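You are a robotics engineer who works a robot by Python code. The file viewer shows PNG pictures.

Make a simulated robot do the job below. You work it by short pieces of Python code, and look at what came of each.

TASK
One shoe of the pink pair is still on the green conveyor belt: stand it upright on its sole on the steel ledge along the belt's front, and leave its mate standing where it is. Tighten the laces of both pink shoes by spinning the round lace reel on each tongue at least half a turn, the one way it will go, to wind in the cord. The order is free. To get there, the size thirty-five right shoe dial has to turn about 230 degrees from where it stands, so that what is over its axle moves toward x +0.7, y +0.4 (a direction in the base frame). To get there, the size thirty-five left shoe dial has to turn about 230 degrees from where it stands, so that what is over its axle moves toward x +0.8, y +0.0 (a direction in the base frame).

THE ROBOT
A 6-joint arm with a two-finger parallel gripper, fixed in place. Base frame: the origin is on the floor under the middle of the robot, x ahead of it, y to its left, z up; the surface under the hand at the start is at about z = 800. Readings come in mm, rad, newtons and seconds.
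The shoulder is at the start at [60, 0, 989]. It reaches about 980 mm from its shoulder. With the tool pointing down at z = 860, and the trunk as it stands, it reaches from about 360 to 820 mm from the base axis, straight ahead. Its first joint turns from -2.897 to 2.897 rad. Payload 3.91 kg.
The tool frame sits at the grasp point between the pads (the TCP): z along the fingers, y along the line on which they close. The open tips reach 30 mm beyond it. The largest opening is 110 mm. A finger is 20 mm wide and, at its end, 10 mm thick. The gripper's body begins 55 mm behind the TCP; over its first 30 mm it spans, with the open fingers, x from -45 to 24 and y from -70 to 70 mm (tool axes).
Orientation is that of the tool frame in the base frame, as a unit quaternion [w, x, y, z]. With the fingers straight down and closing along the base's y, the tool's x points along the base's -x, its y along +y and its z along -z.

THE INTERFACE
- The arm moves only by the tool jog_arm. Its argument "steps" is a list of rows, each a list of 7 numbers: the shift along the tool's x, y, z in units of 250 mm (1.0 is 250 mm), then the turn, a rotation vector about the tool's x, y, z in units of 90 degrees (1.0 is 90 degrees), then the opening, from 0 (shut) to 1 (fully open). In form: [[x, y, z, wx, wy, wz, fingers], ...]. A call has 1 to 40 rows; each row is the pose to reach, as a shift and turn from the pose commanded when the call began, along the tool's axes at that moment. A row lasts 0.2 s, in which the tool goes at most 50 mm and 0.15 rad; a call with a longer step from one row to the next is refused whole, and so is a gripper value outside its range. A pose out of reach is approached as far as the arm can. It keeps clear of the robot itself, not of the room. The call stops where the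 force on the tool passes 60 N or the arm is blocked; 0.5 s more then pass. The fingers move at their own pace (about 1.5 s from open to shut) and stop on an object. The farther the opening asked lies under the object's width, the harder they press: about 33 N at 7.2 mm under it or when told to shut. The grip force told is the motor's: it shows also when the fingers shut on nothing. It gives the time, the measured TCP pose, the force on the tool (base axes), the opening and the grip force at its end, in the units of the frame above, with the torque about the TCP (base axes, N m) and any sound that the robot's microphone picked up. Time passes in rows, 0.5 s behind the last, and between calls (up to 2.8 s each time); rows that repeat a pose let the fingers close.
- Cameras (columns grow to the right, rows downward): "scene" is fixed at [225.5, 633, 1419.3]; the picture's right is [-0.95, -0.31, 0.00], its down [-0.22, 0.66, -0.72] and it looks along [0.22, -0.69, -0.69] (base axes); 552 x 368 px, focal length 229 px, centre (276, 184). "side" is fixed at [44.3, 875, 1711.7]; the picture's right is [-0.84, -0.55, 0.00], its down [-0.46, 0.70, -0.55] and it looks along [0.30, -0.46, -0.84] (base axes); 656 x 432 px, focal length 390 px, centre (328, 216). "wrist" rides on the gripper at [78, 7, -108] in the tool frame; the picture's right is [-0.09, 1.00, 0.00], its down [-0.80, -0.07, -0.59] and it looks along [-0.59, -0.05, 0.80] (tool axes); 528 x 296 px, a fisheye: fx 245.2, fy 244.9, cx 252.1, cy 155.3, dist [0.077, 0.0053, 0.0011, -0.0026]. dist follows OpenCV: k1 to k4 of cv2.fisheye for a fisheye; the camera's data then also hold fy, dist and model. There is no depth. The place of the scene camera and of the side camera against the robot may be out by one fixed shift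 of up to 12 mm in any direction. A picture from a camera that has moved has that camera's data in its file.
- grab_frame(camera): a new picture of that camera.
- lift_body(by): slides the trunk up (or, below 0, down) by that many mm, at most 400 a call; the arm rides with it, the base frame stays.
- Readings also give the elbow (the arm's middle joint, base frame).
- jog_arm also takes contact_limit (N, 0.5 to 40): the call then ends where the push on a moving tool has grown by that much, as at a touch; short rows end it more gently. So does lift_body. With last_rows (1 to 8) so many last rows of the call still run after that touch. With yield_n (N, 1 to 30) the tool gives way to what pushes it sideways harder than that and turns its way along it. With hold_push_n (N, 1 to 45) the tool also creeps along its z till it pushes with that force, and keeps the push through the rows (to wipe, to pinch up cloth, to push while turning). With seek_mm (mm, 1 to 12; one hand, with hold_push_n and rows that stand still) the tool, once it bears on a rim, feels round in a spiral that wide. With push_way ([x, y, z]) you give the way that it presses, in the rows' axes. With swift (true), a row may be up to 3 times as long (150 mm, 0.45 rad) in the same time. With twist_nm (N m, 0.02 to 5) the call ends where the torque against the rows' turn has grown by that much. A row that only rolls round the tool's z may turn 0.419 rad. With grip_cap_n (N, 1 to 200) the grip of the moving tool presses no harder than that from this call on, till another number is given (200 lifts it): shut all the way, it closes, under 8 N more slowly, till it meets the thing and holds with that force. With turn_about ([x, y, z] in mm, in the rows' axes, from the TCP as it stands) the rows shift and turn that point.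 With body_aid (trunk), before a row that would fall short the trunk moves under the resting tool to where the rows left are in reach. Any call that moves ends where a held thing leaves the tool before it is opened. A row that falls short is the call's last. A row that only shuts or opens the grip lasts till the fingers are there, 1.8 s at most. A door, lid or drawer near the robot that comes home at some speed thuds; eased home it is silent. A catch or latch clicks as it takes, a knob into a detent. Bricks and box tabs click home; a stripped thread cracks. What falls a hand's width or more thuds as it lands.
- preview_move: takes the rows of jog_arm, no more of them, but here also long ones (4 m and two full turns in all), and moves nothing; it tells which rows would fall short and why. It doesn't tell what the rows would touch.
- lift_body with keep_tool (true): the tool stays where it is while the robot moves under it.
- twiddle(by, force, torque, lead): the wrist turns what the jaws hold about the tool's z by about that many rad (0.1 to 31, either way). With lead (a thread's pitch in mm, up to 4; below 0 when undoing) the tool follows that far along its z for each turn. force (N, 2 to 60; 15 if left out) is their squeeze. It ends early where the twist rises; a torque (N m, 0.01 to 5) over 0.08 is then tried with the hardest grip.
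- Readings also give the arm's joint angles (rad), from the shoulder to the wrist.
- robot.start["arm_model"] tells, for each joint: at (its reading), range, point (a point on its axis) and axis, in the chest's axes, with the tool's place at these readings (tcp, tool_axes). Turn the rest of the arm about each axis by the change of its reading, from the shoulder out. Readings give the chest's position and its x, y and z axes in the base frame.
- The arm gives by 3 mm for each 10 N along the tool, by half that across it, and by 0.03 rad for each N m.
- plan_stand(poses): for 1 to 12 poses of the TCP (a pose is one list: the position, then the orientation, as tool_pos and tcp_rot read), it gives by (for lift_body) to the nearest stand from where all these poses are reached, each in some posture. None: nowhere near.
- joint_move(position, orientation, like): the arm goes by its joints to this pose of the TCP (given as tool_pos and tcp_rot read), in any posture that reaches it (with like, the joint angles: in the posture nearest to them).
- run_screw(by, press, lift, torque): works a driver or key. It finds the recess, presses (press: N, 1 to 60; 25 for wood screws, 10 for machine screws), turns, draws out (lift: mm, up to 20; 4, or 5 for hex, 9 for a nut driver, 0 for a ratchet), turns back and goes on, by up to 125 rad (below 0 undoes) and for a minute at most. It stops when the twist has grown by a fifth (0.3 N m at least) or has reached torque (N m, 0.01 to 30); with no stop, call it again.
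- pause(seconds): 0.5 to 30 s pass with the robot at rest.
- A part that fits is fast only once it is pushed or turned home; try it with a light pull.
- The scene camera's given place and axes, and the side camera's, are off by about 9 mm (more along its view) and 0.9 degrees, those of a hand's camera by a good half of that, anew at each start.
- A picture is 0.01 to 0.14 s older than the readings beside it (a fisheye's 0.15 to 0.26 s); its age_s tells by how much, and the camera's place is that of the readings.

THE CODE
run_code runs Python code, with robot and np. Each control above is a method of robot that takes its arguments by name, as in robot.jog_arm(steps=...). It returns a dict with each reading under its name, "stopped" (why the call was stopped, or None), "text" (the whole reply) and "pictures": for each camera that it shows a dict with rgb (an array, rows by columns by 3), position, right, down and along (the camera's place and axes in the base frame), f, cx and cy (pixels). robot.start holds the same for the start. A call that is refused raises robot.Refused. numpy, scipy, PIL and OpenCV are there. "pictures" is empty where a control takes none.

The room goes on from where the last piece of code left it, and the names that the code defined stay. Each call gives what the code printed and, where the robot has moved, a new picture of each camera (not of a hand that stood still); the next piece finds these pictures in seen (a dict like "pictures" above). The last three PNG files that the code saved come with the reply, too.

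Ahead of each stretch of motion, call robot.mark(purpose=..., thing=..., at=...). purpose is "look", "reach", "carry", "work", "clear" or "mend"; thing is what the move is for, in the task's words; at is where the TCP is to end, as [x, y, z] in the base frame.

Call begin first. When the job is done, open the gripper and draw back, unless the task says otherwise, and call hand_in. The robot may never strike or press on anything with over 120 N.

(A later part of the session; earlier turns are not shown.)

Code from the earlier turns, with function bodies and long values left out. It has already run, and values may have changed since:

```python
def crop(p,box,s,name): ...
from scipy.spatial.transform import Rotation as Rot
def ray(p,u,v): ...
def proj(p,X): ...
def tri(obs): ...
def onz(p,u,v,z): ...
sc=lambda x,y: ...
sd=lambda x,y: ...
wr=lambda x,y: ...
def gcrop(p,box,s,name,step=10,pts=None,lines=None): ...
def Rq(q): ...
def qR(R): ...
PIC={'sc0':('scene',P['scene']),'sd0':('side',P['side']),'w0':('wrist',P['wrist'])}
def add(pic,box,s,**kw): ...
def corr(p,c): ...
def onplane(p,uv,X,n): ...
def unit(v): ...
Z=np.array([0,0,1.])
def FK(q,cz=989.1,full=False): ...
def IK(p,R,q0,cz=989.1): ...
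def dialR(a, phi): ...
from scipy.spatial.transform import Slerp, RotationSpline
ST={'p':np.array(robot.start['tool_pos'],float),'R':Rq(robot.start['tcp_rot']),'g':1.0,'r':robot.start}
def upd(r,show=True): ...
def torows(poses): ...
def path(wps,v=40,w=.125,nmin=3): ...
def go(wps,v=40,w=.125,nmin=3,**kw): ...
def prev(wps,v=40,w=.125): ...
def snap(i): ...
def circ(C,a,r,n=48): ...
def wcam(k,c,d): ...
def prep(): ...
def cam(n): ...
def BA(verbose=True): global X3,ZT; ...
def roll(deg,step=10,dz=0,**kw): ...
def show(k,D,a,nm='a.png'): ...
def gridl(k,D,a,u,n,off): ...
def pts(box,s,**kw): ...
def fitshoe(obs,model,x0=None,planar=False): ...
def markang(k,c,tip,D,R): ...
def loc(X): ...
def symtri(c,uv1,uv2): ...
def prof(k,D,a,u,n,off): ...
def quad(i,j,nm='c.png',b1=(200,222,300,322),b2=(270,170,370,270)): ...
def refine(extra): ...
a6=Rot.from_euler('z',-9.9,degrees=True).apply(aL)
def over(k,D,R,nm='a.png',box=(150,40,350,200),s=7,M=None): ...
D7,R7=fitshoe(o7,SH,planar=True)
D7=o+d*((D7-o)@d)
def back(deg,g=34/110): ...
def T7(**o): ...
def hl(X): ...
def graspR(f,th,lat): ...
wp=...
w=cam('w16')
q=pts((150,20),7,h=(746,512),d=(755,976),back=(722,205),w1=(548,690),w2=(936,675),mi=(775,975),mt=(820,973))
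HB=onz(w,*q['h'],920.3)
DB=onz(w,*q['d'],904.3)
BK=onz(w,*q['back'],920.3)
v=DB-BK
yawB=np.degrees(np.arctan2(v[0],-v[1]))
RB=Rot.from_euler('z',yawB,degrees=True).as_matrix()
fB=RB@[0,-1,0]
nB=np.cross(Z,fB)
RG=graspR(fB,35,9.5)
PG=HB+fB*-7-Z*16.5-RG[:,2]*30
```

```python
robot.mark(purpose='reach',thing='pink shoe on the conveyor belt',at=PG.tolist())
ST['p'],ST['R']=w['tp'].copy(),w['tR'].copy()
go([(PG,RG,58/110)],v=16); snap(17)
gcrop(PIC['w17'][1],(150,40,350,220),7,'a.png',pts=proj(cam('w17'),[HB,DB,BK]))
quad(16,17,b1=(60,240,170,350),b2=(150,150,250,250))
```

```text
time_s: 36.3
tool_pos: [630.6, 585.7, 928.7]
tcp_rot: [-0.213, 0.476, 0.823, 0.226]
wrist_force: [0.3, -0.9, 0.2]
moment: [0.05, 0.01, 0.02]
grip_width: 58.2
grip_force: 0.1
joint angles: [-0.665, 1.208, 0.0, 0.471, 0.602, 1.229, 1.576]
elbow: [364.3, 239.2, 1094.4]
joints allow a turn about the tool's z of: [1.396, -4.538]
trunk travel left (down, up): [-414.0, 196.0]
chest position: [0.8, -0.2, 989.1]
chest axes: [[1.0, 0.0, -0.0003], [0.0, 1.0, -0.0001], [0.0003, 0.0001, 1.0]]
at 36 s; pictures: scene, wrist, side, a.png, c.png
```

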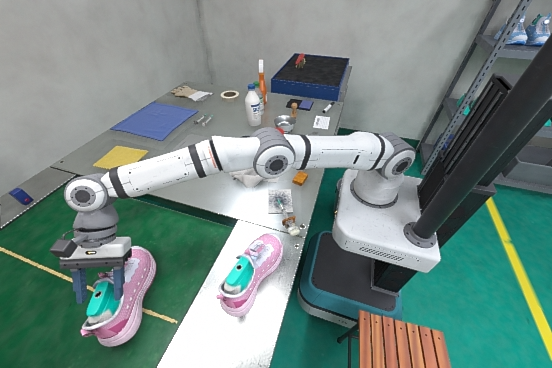

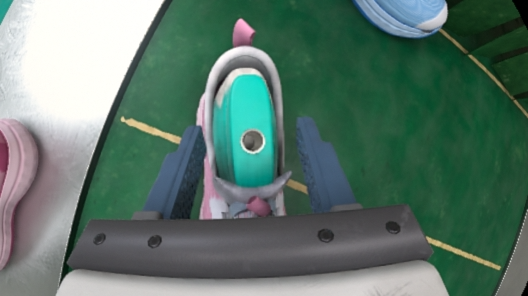

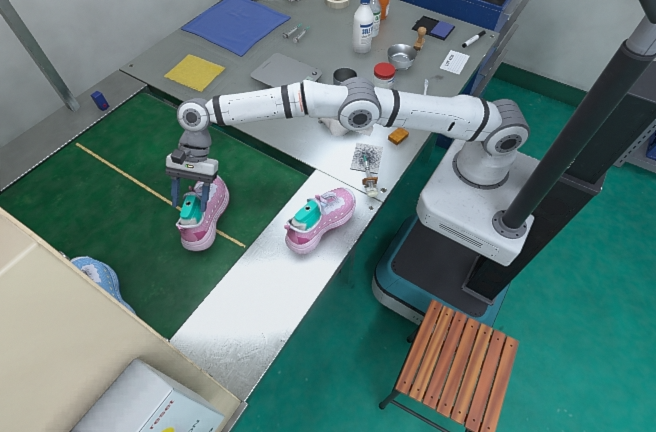

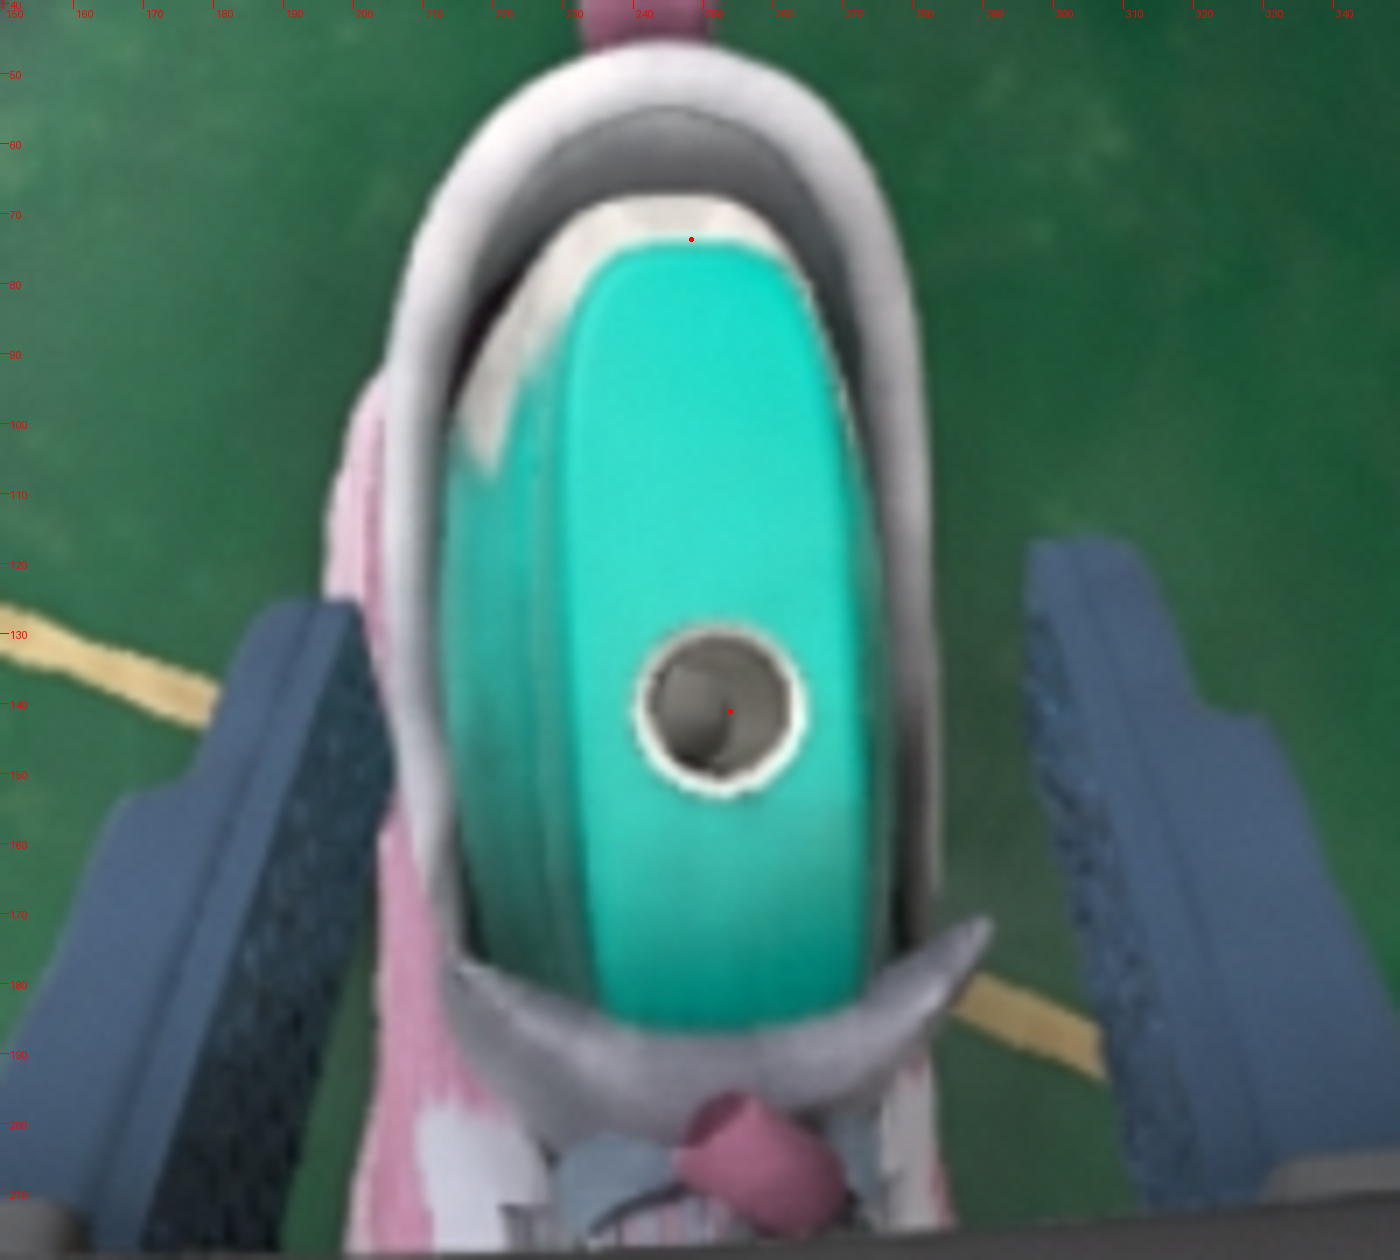

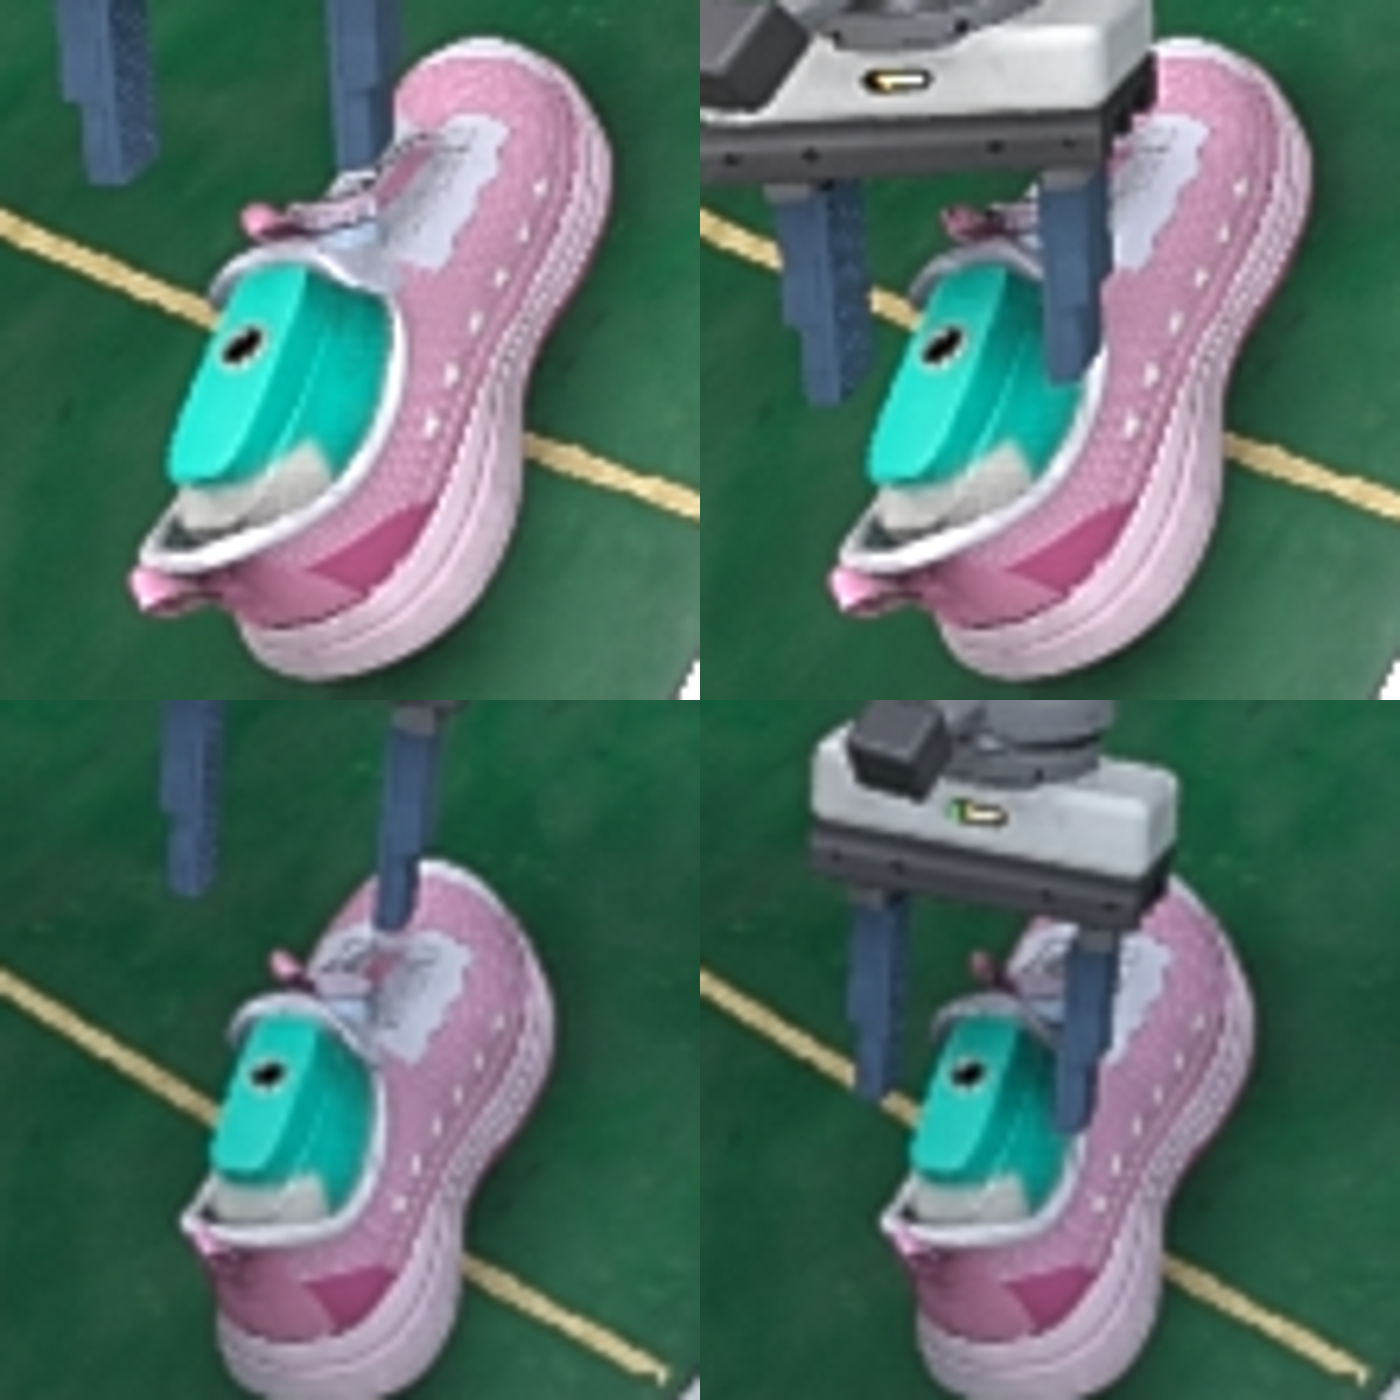

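```python
upd(robot.jog_arm(steps=[[0,0,0,0,0,0,0]]));ST['g']=0; snap(18)
gcrop(PIC['w18'][1],(150,40,350,220),7,'a.png',pts=proj(cam('w18'),[HB,DB,BK]))
quad(17,18,b1=(60,240,170,350),b2=(150,150,250,250))
```

```text
time_s: 37.0
tool_pos: [630.1, 585.8, 928.0]
tcp_rot: [-0.213, 0.477, 0.823, 0.225]
wrist_force: [-0.8, -0.6, 0.1]
mean force: [-1.08, -0.82, 0.51]
moment: [-0.01, 0.01, -0.01]
grip_width: 36.2
grip_force: 33.3
joint angles: [-0.665, 1.21, 0.0, 0.466, 0.602, 1.234, 1.58]
elbow: [364.9, 239.9, 1095.5]
joints allow a turn about the tool's z of: [1.396, -4.538]
trunk travel left (down, up): [-414.0, 196.0]
chest position: [0.6, -0.2, 989.1]
chest axes: [[1.0, 0.0, -0.0001], [0.0, 1.0, 0.0], [0.0001, 0.0, 1.0]]
at 37 s; pictures: scene, wrist, side, a.png, c.png
```

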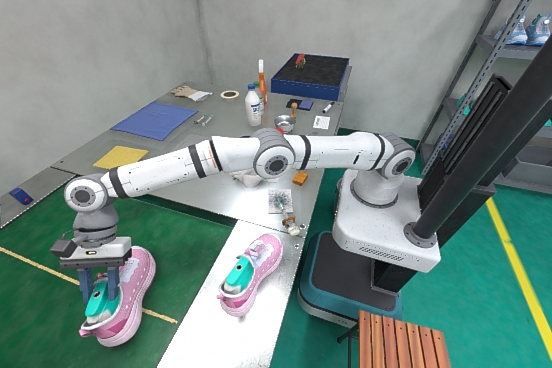

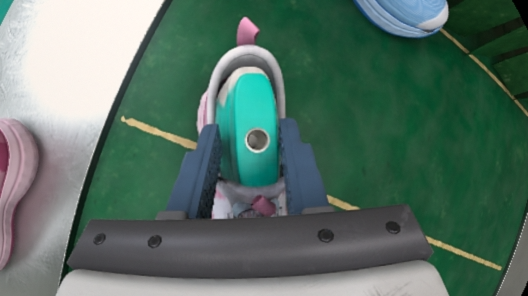

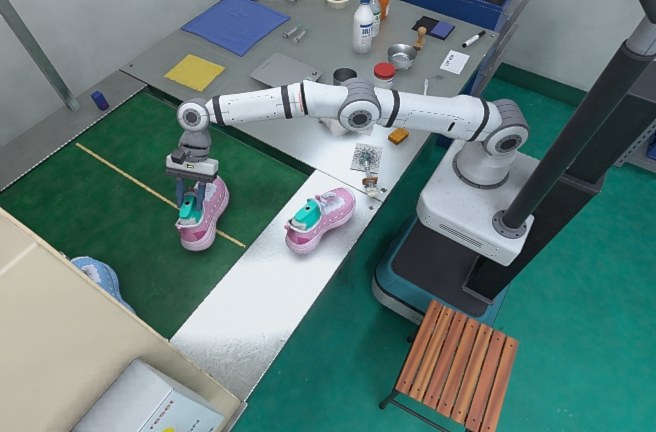

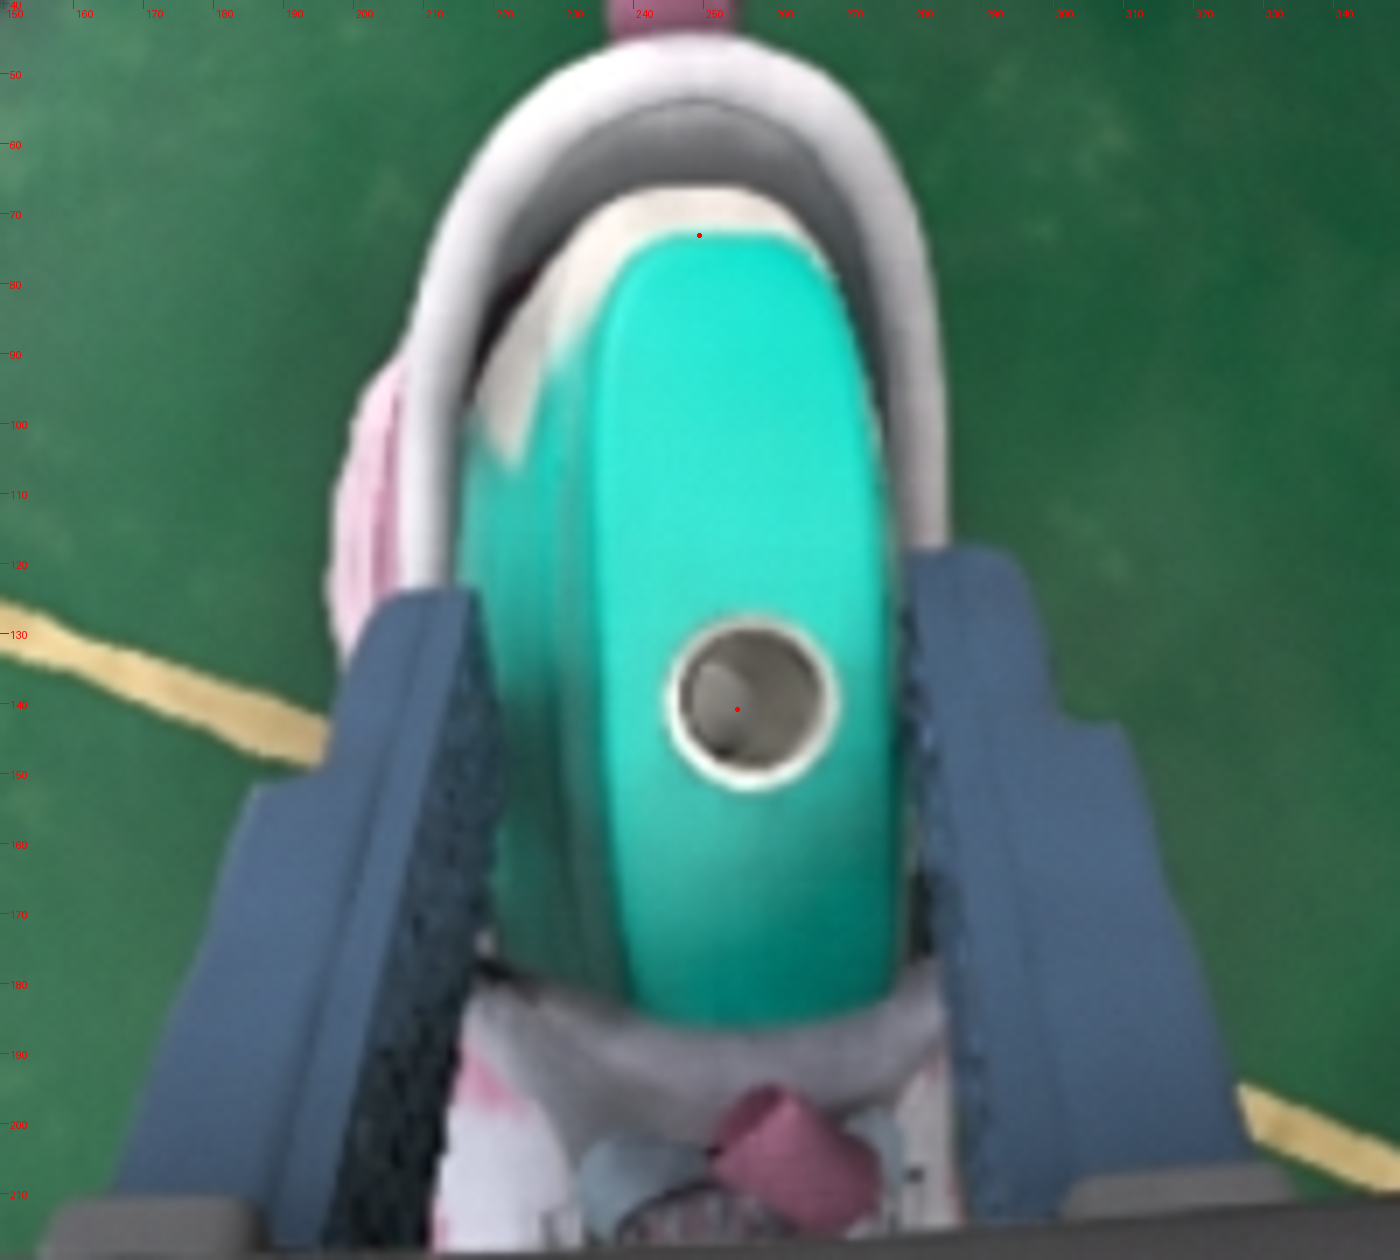

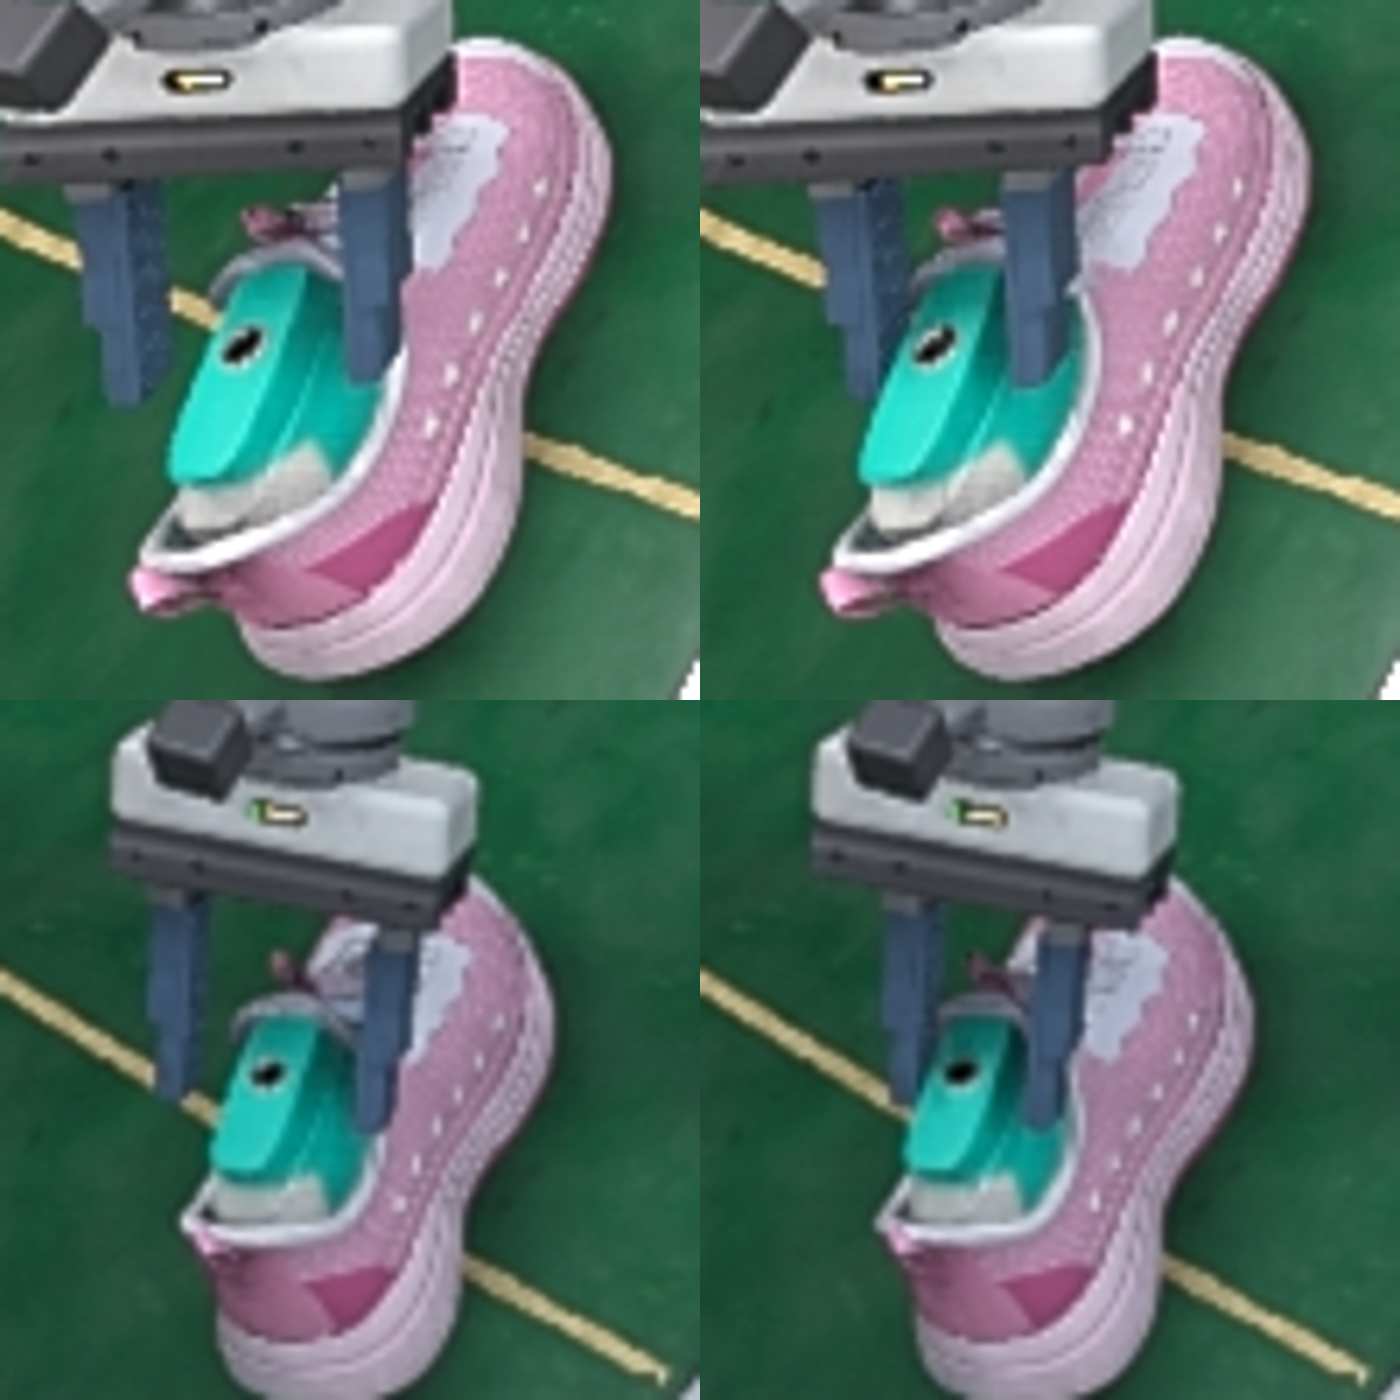

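```python
robot.mark(purpose='carry',thing='pink shoe from the conveyor belt',at=[368,748,936])
go([(ST['p']+[-1,0,10],ST['R'],0),(ST['p']+[-7,-1,28],ST['R'],0)],v=7); snap(19)
gcrop(PIC['w19'][1],(150,40,350,220),7,'a.png')
quad(18,19,b1=(55,240,165,350),b2=(150,150,250,250))
```

```text
time_s: 39.5
tool_pos: [624.3, 585.7, 956.7]
tcp_rot: [-0.214, 0.477, 0.823, 0.224]
wrist_force: [-0.5, 0.5, -6.8]
moment: [-0.05, 0.03, 0.01]
grip_width: 34.8
grip_force: 32.8
joint angles: [-0.668, 1.161, 0.0, 0.487, 0.597, 1.257, 1.599]
elbow: [361.7, 237.2, 1114.6]
joints allow a turn about the tool's z of: [1.396, -4.538]
trunk travel left (down, up): [-414.0, 196.0]
chest position: [0.1, 0.0, 988.4]
chest axes: [[1.0, 0.0, -0.0007], [0.0, 1.0, -0.0005], [0.0007, 0.0005, 1.0]]
at 40 s; pictures: scene, wrist, side, a.png, c.png
```

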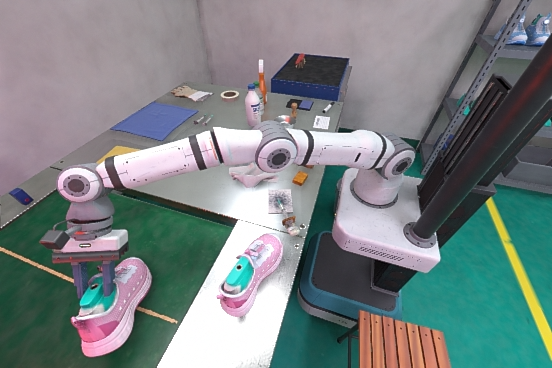

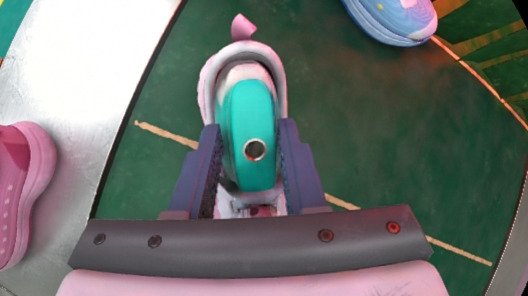

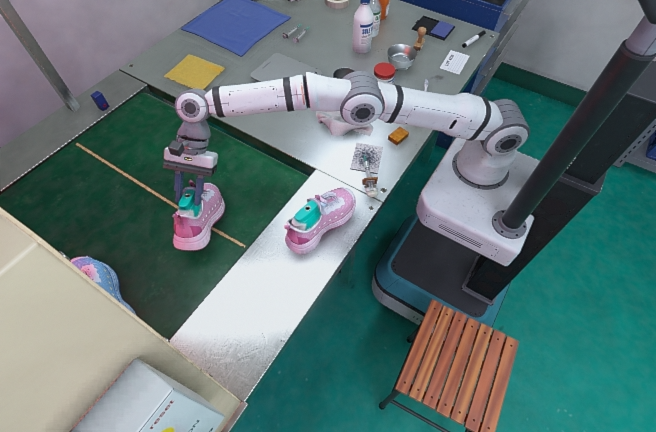

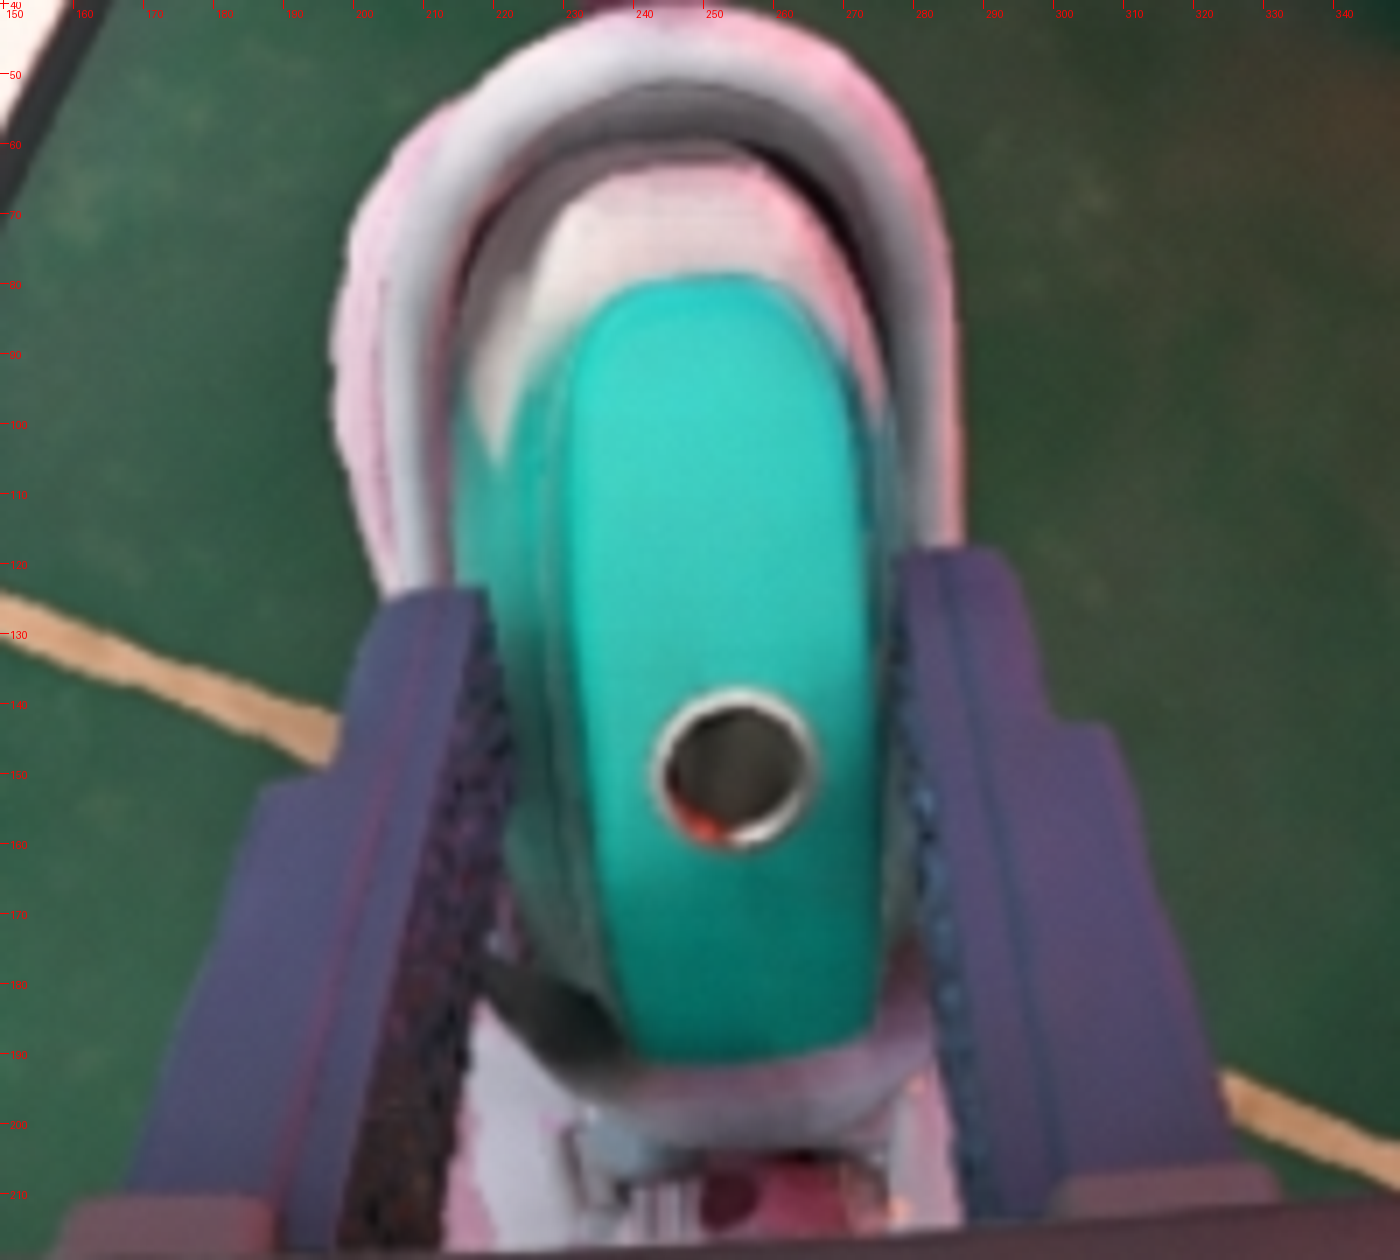

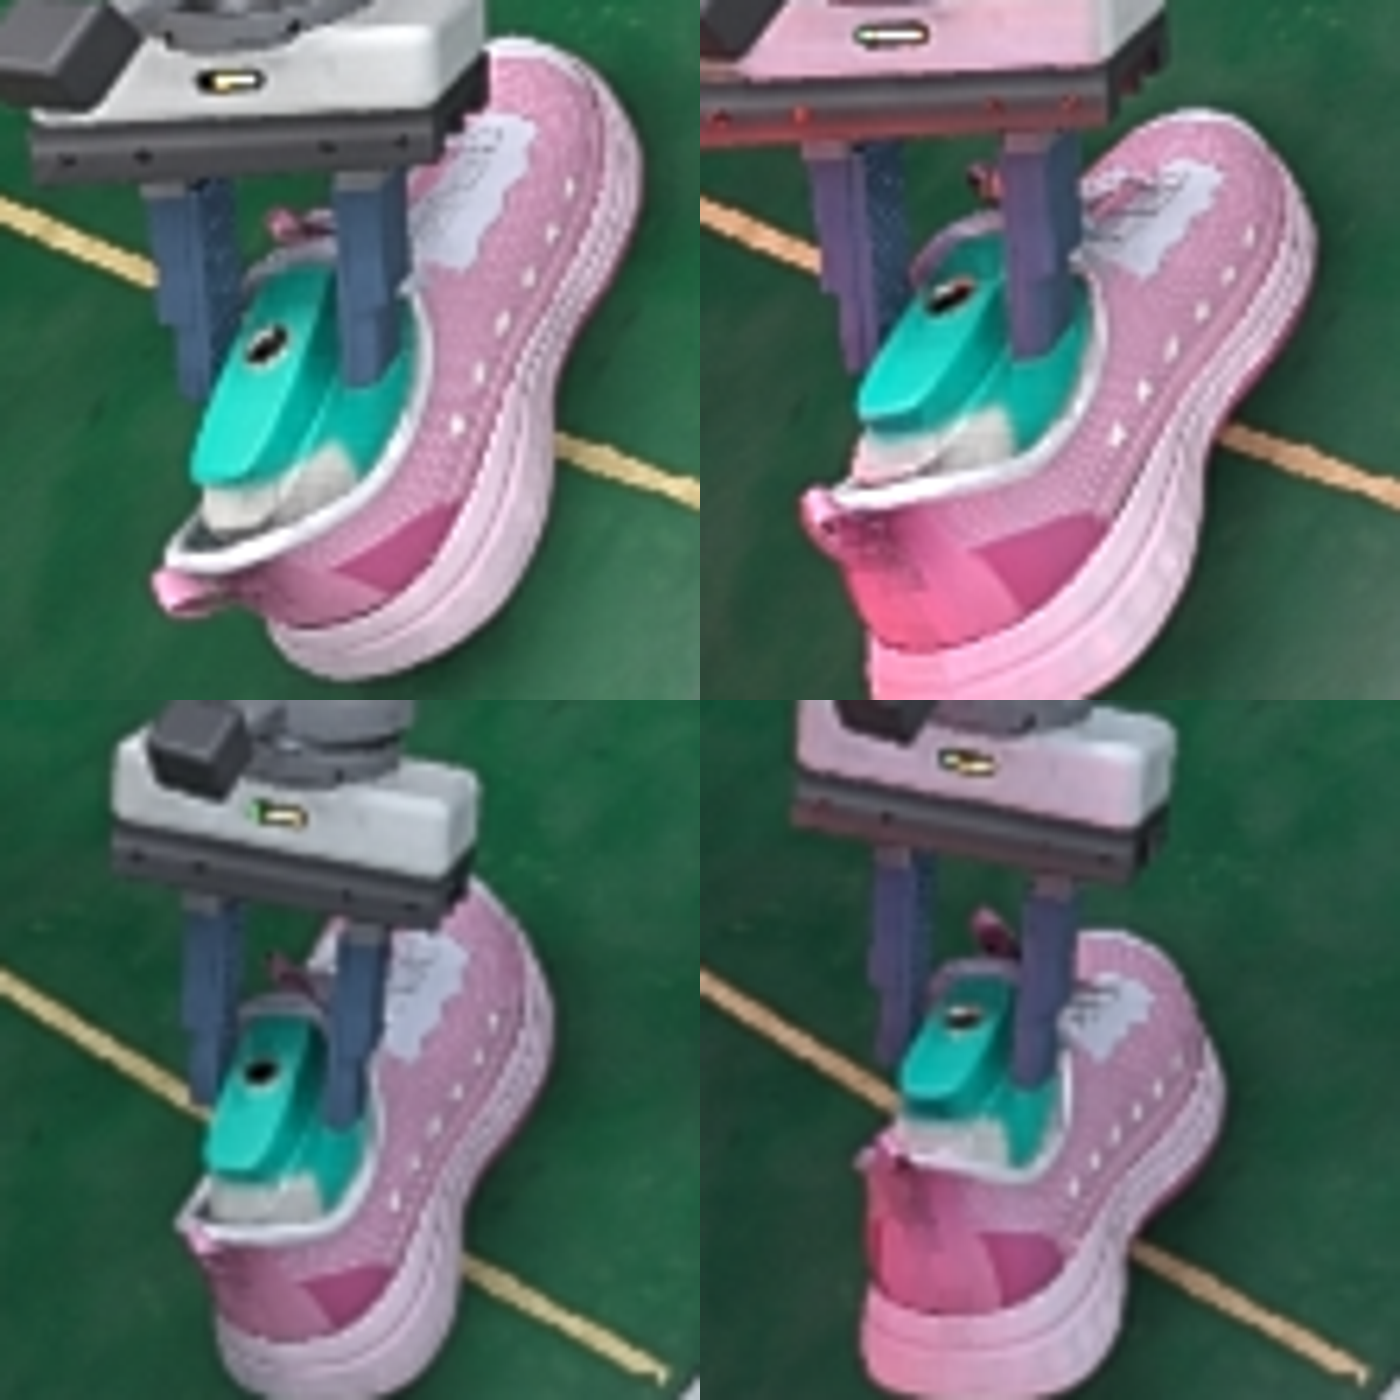

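```python
upd(robot.pause(seconds=1)); snap(20)
gcrop(PIC['w20'][1],(150,40,350,220),7,'a.png')
# model of the belt shoe from the pictures before it moved
st11=pts((335,30),7,t1=(366,374),t2=(383,454),t3=(395,539),t4=(402,623),t5=(408,706),t6=(427,793))
st0=pts((400,100),6,t1=(435,157),t2=(392,172),t3=(347,185),t4=(302,195),t5=(260,206),t6=(216,222))
stc=pts((60,240),700/110,t1=(429,426),t2=(452,377),t3=(477,323),t4=(501,275),t5=(523,232),t6=(539,188))
MB={n:tri([(cam('w11'),*st11[n]),(cam('w0'),*st0[n]),(cam('sc16'),*stc[n])])[0] for n in st11}
MB.update(dialL=DB,hole=HB,back=BK,ht=X3['htB'],tt=X3['ttB']);print(MB)
o19={'w19':pts((150,40),7,hole=(735,768),back=(705,272)),'sc19':pts((55,240),700/110,hole=(252,296),t1=(417,436),t2=(445,394),t3=(473,350),t4=(501,308),t5=(528,275),t6=(551,235),ht=(118,507),tt=(287,178)),'sd19':pts((150,150),7,hole=(262,320),t1=(376,488),t2=(397,455),t3=(418,420),t4=(440,387),t5=(458,358))}
D19,R19=fitshoe(o19,MB,x0=np.r_[DB+[0,0,10],nB*.3]); rv=np.degrees(Rot.from_matrix(R19).as_rotvec());print('pitch,roll,yaw',rv@nB,rv@fB,rv[2])
w=cam('w19')
for y in(-17.4,17.4):
    for x in(-10,10):
        v=R19.T@(w['tp']+w['tR']@[x,y,30]-D19)+DB-HB;print(x,y,np.round([v@fB,v@nB,v[2]],1))
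for f_,z_ in((169,-104),(150,-116),(125,-123),(100,-126),(-55,-126)): print(f_,D19+R19@(HB+fB*f_+Z*z_-DB))
```

```text
time_s: 40.5
tool_pos: [624.3, 585.7, 956.7]
tcp_rot: [-0.214, 0.477, 0.823, 0.224]
wrist_force: [0.4, 1.1, -7.3]
mean force: [-0.02, 0.07, -6.71]
moment: [-0.06, 0.05, 0.0]
grip_width: 34.7
grip_force: 32.6
joint angles: [-0.668, 1.161, 0.0, 0.485, 0.597, 1.257, 1.599]
elbow: [359.5, 238.7, 1115.2]
trunk travel left (down, up): [-414.0, 196.0]
chest position: [0.1, 0.0, 988.4]
chest axes: [[1.0, 0.0, -0.0007], [0.0, 1.0, -0.0005], [0.0007, 0.0005, 1.0]]
{'t1': array([593.098, 592.568, 853.9  ]), 't2': array([600.931, 575.733, 850.665]), 't3': array([607.754, 556.836, 848.027]), 't4': array([613.968, 538.647, 844.621]), 't5': array([619.944, 521.288, 841.594]), 't6': array([627.939, 503.449, 840.039]), 'dialL': array([654.645, 546.157, 904.3  ]), 'hole': array([629.198, 597.365, 920.3  ]), 'back': array([610.785, 632.909, 920.3  ]), 'ht': array([595.034, 661.536, 919.198]), 'tt': array([641.724, 567.314, 938.   ])}
dial [649.988 548.227 916.919] rot deg [15.341  5.14   1.493] rms 1.005064128774572
pitch,roll,yaw 16.009638387473846 2.3350083330159648 1.4932400556472945
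-10 -17.4 [  3.3 -17.9 -23.9]
10 -17.4 [-15.6 -18.9 -17.5]
-10 17.4 [  2.8  16.7 -19.6]
10 17.4 [-16.1  15.6 -13.2]
169 [693.852 477.253 801.653]
150 [683.979 496.433 795.356]
125 [671.797 519.358 795.513]
100 [659.982 541.231 799.511]
-55 [588.443 671.953 842.161]
at 41 s; pictures: scene, wrist, side, a.png
```

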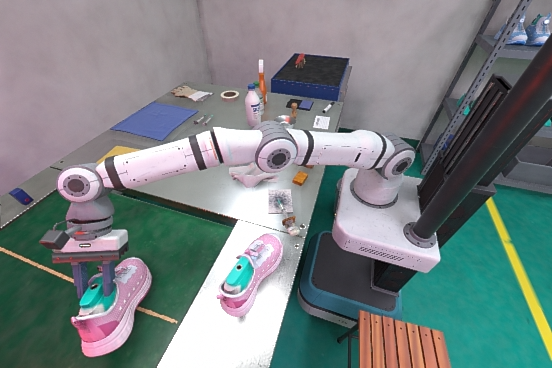

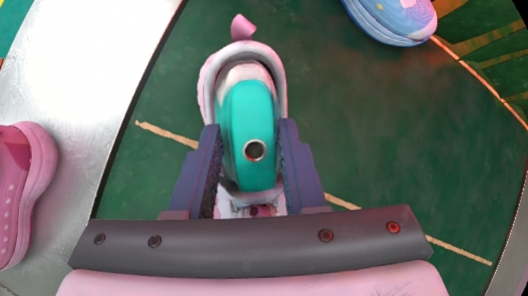

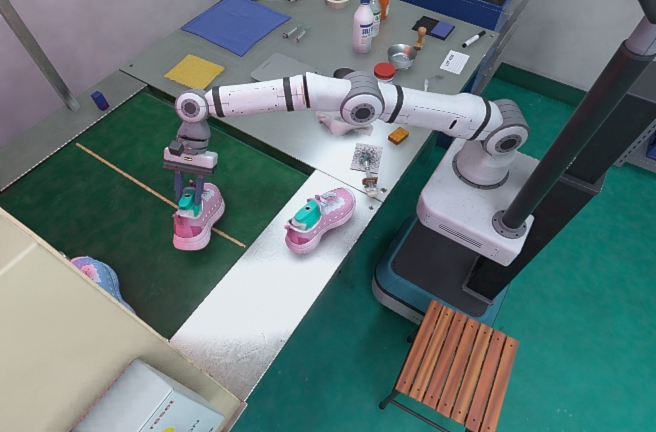

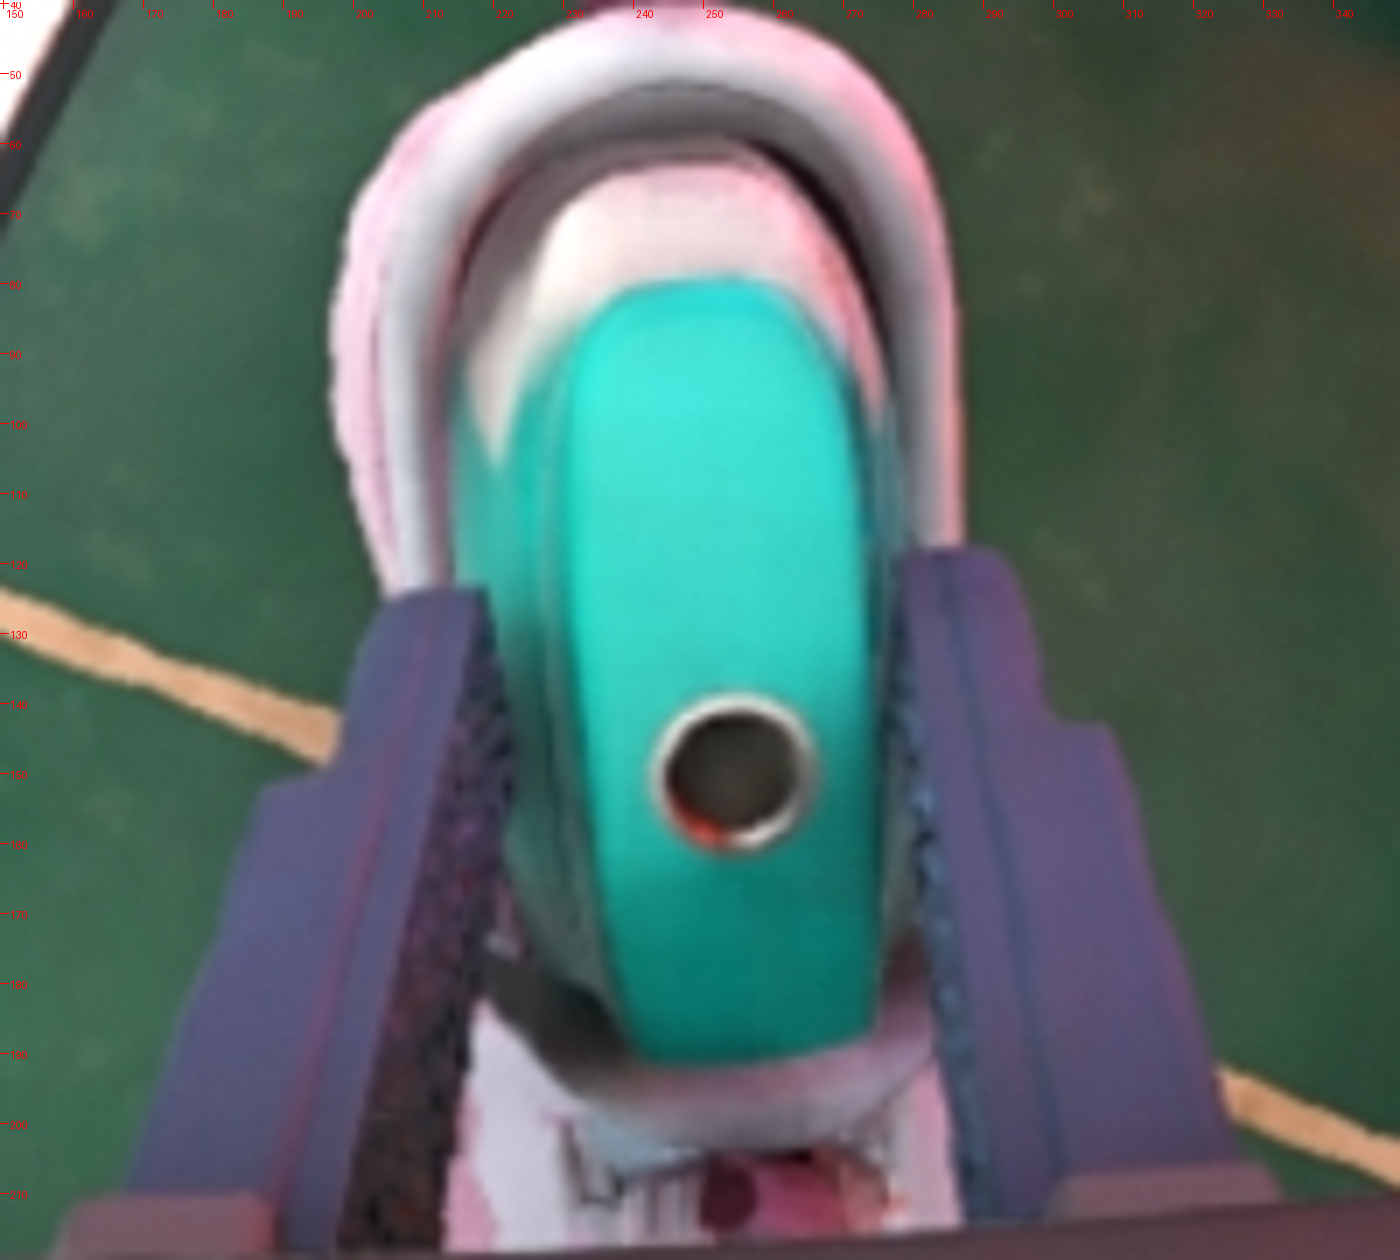

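```python
fP=Rot.from_euler('z',-1,degrees=True).apply([0,-1,0]); RP=graspR(fP,35,7.2)
wp=[(np.array([605,592,998.]),Slerp([0,1],Rot.from_matrix([ST['R'],RP]))(.08).as_matrix(),0),(np.array([480,662,1003.]),Slerp([0,1],Rot.from_matrix([ST['R'],RP]))(.6).as_matrix(),0),(np.array([372,688,998.]),RP,0)]
t=robot.preview_move(steps=np.array(torows(path(wp,v=24))).tolist())['text'];print(t)
if t.startswith('every row'):
    go(wp,v=24); snap(21)
    gcrop(PIC['w21'][1],(150,40,350,220),7,'a.png')
    gcrop(PIC['sd21'][1],(190,230,310,350),10,'b.png')
```

```text
every row is in reach
time_s: 43.9
tool_pos: [371.6, 686.9, 997.9]
tcp_rot: [-0.168, 0.665, 0.68, 0.258]
wrist_force: [-0.6, 0.2, -7.2]
moment: [0.02, 0.07, 0.0]
grip_width: 34.1
grip_force: 32.9
joint angles: [-1.103, 0.686, 0.0, 1.286, 0.293, 0.581, 2.456]
elbow: [189.7, 248.9, 1273.1]
joints allow a turn about the tool's z of: [0.524, -5.411]
trunk travel left (down, up): [-414.0, 196.0]
chest position: [-0.3, 0.1, 988.4]
chest axes: [[1.0, 0.0, -0.0003], [0.0, 1.0, -0.0007], [0.0003, 0.0007, 1.0]]
at 44 s; pictures: scene, wrist, side, a.png, b.png
```

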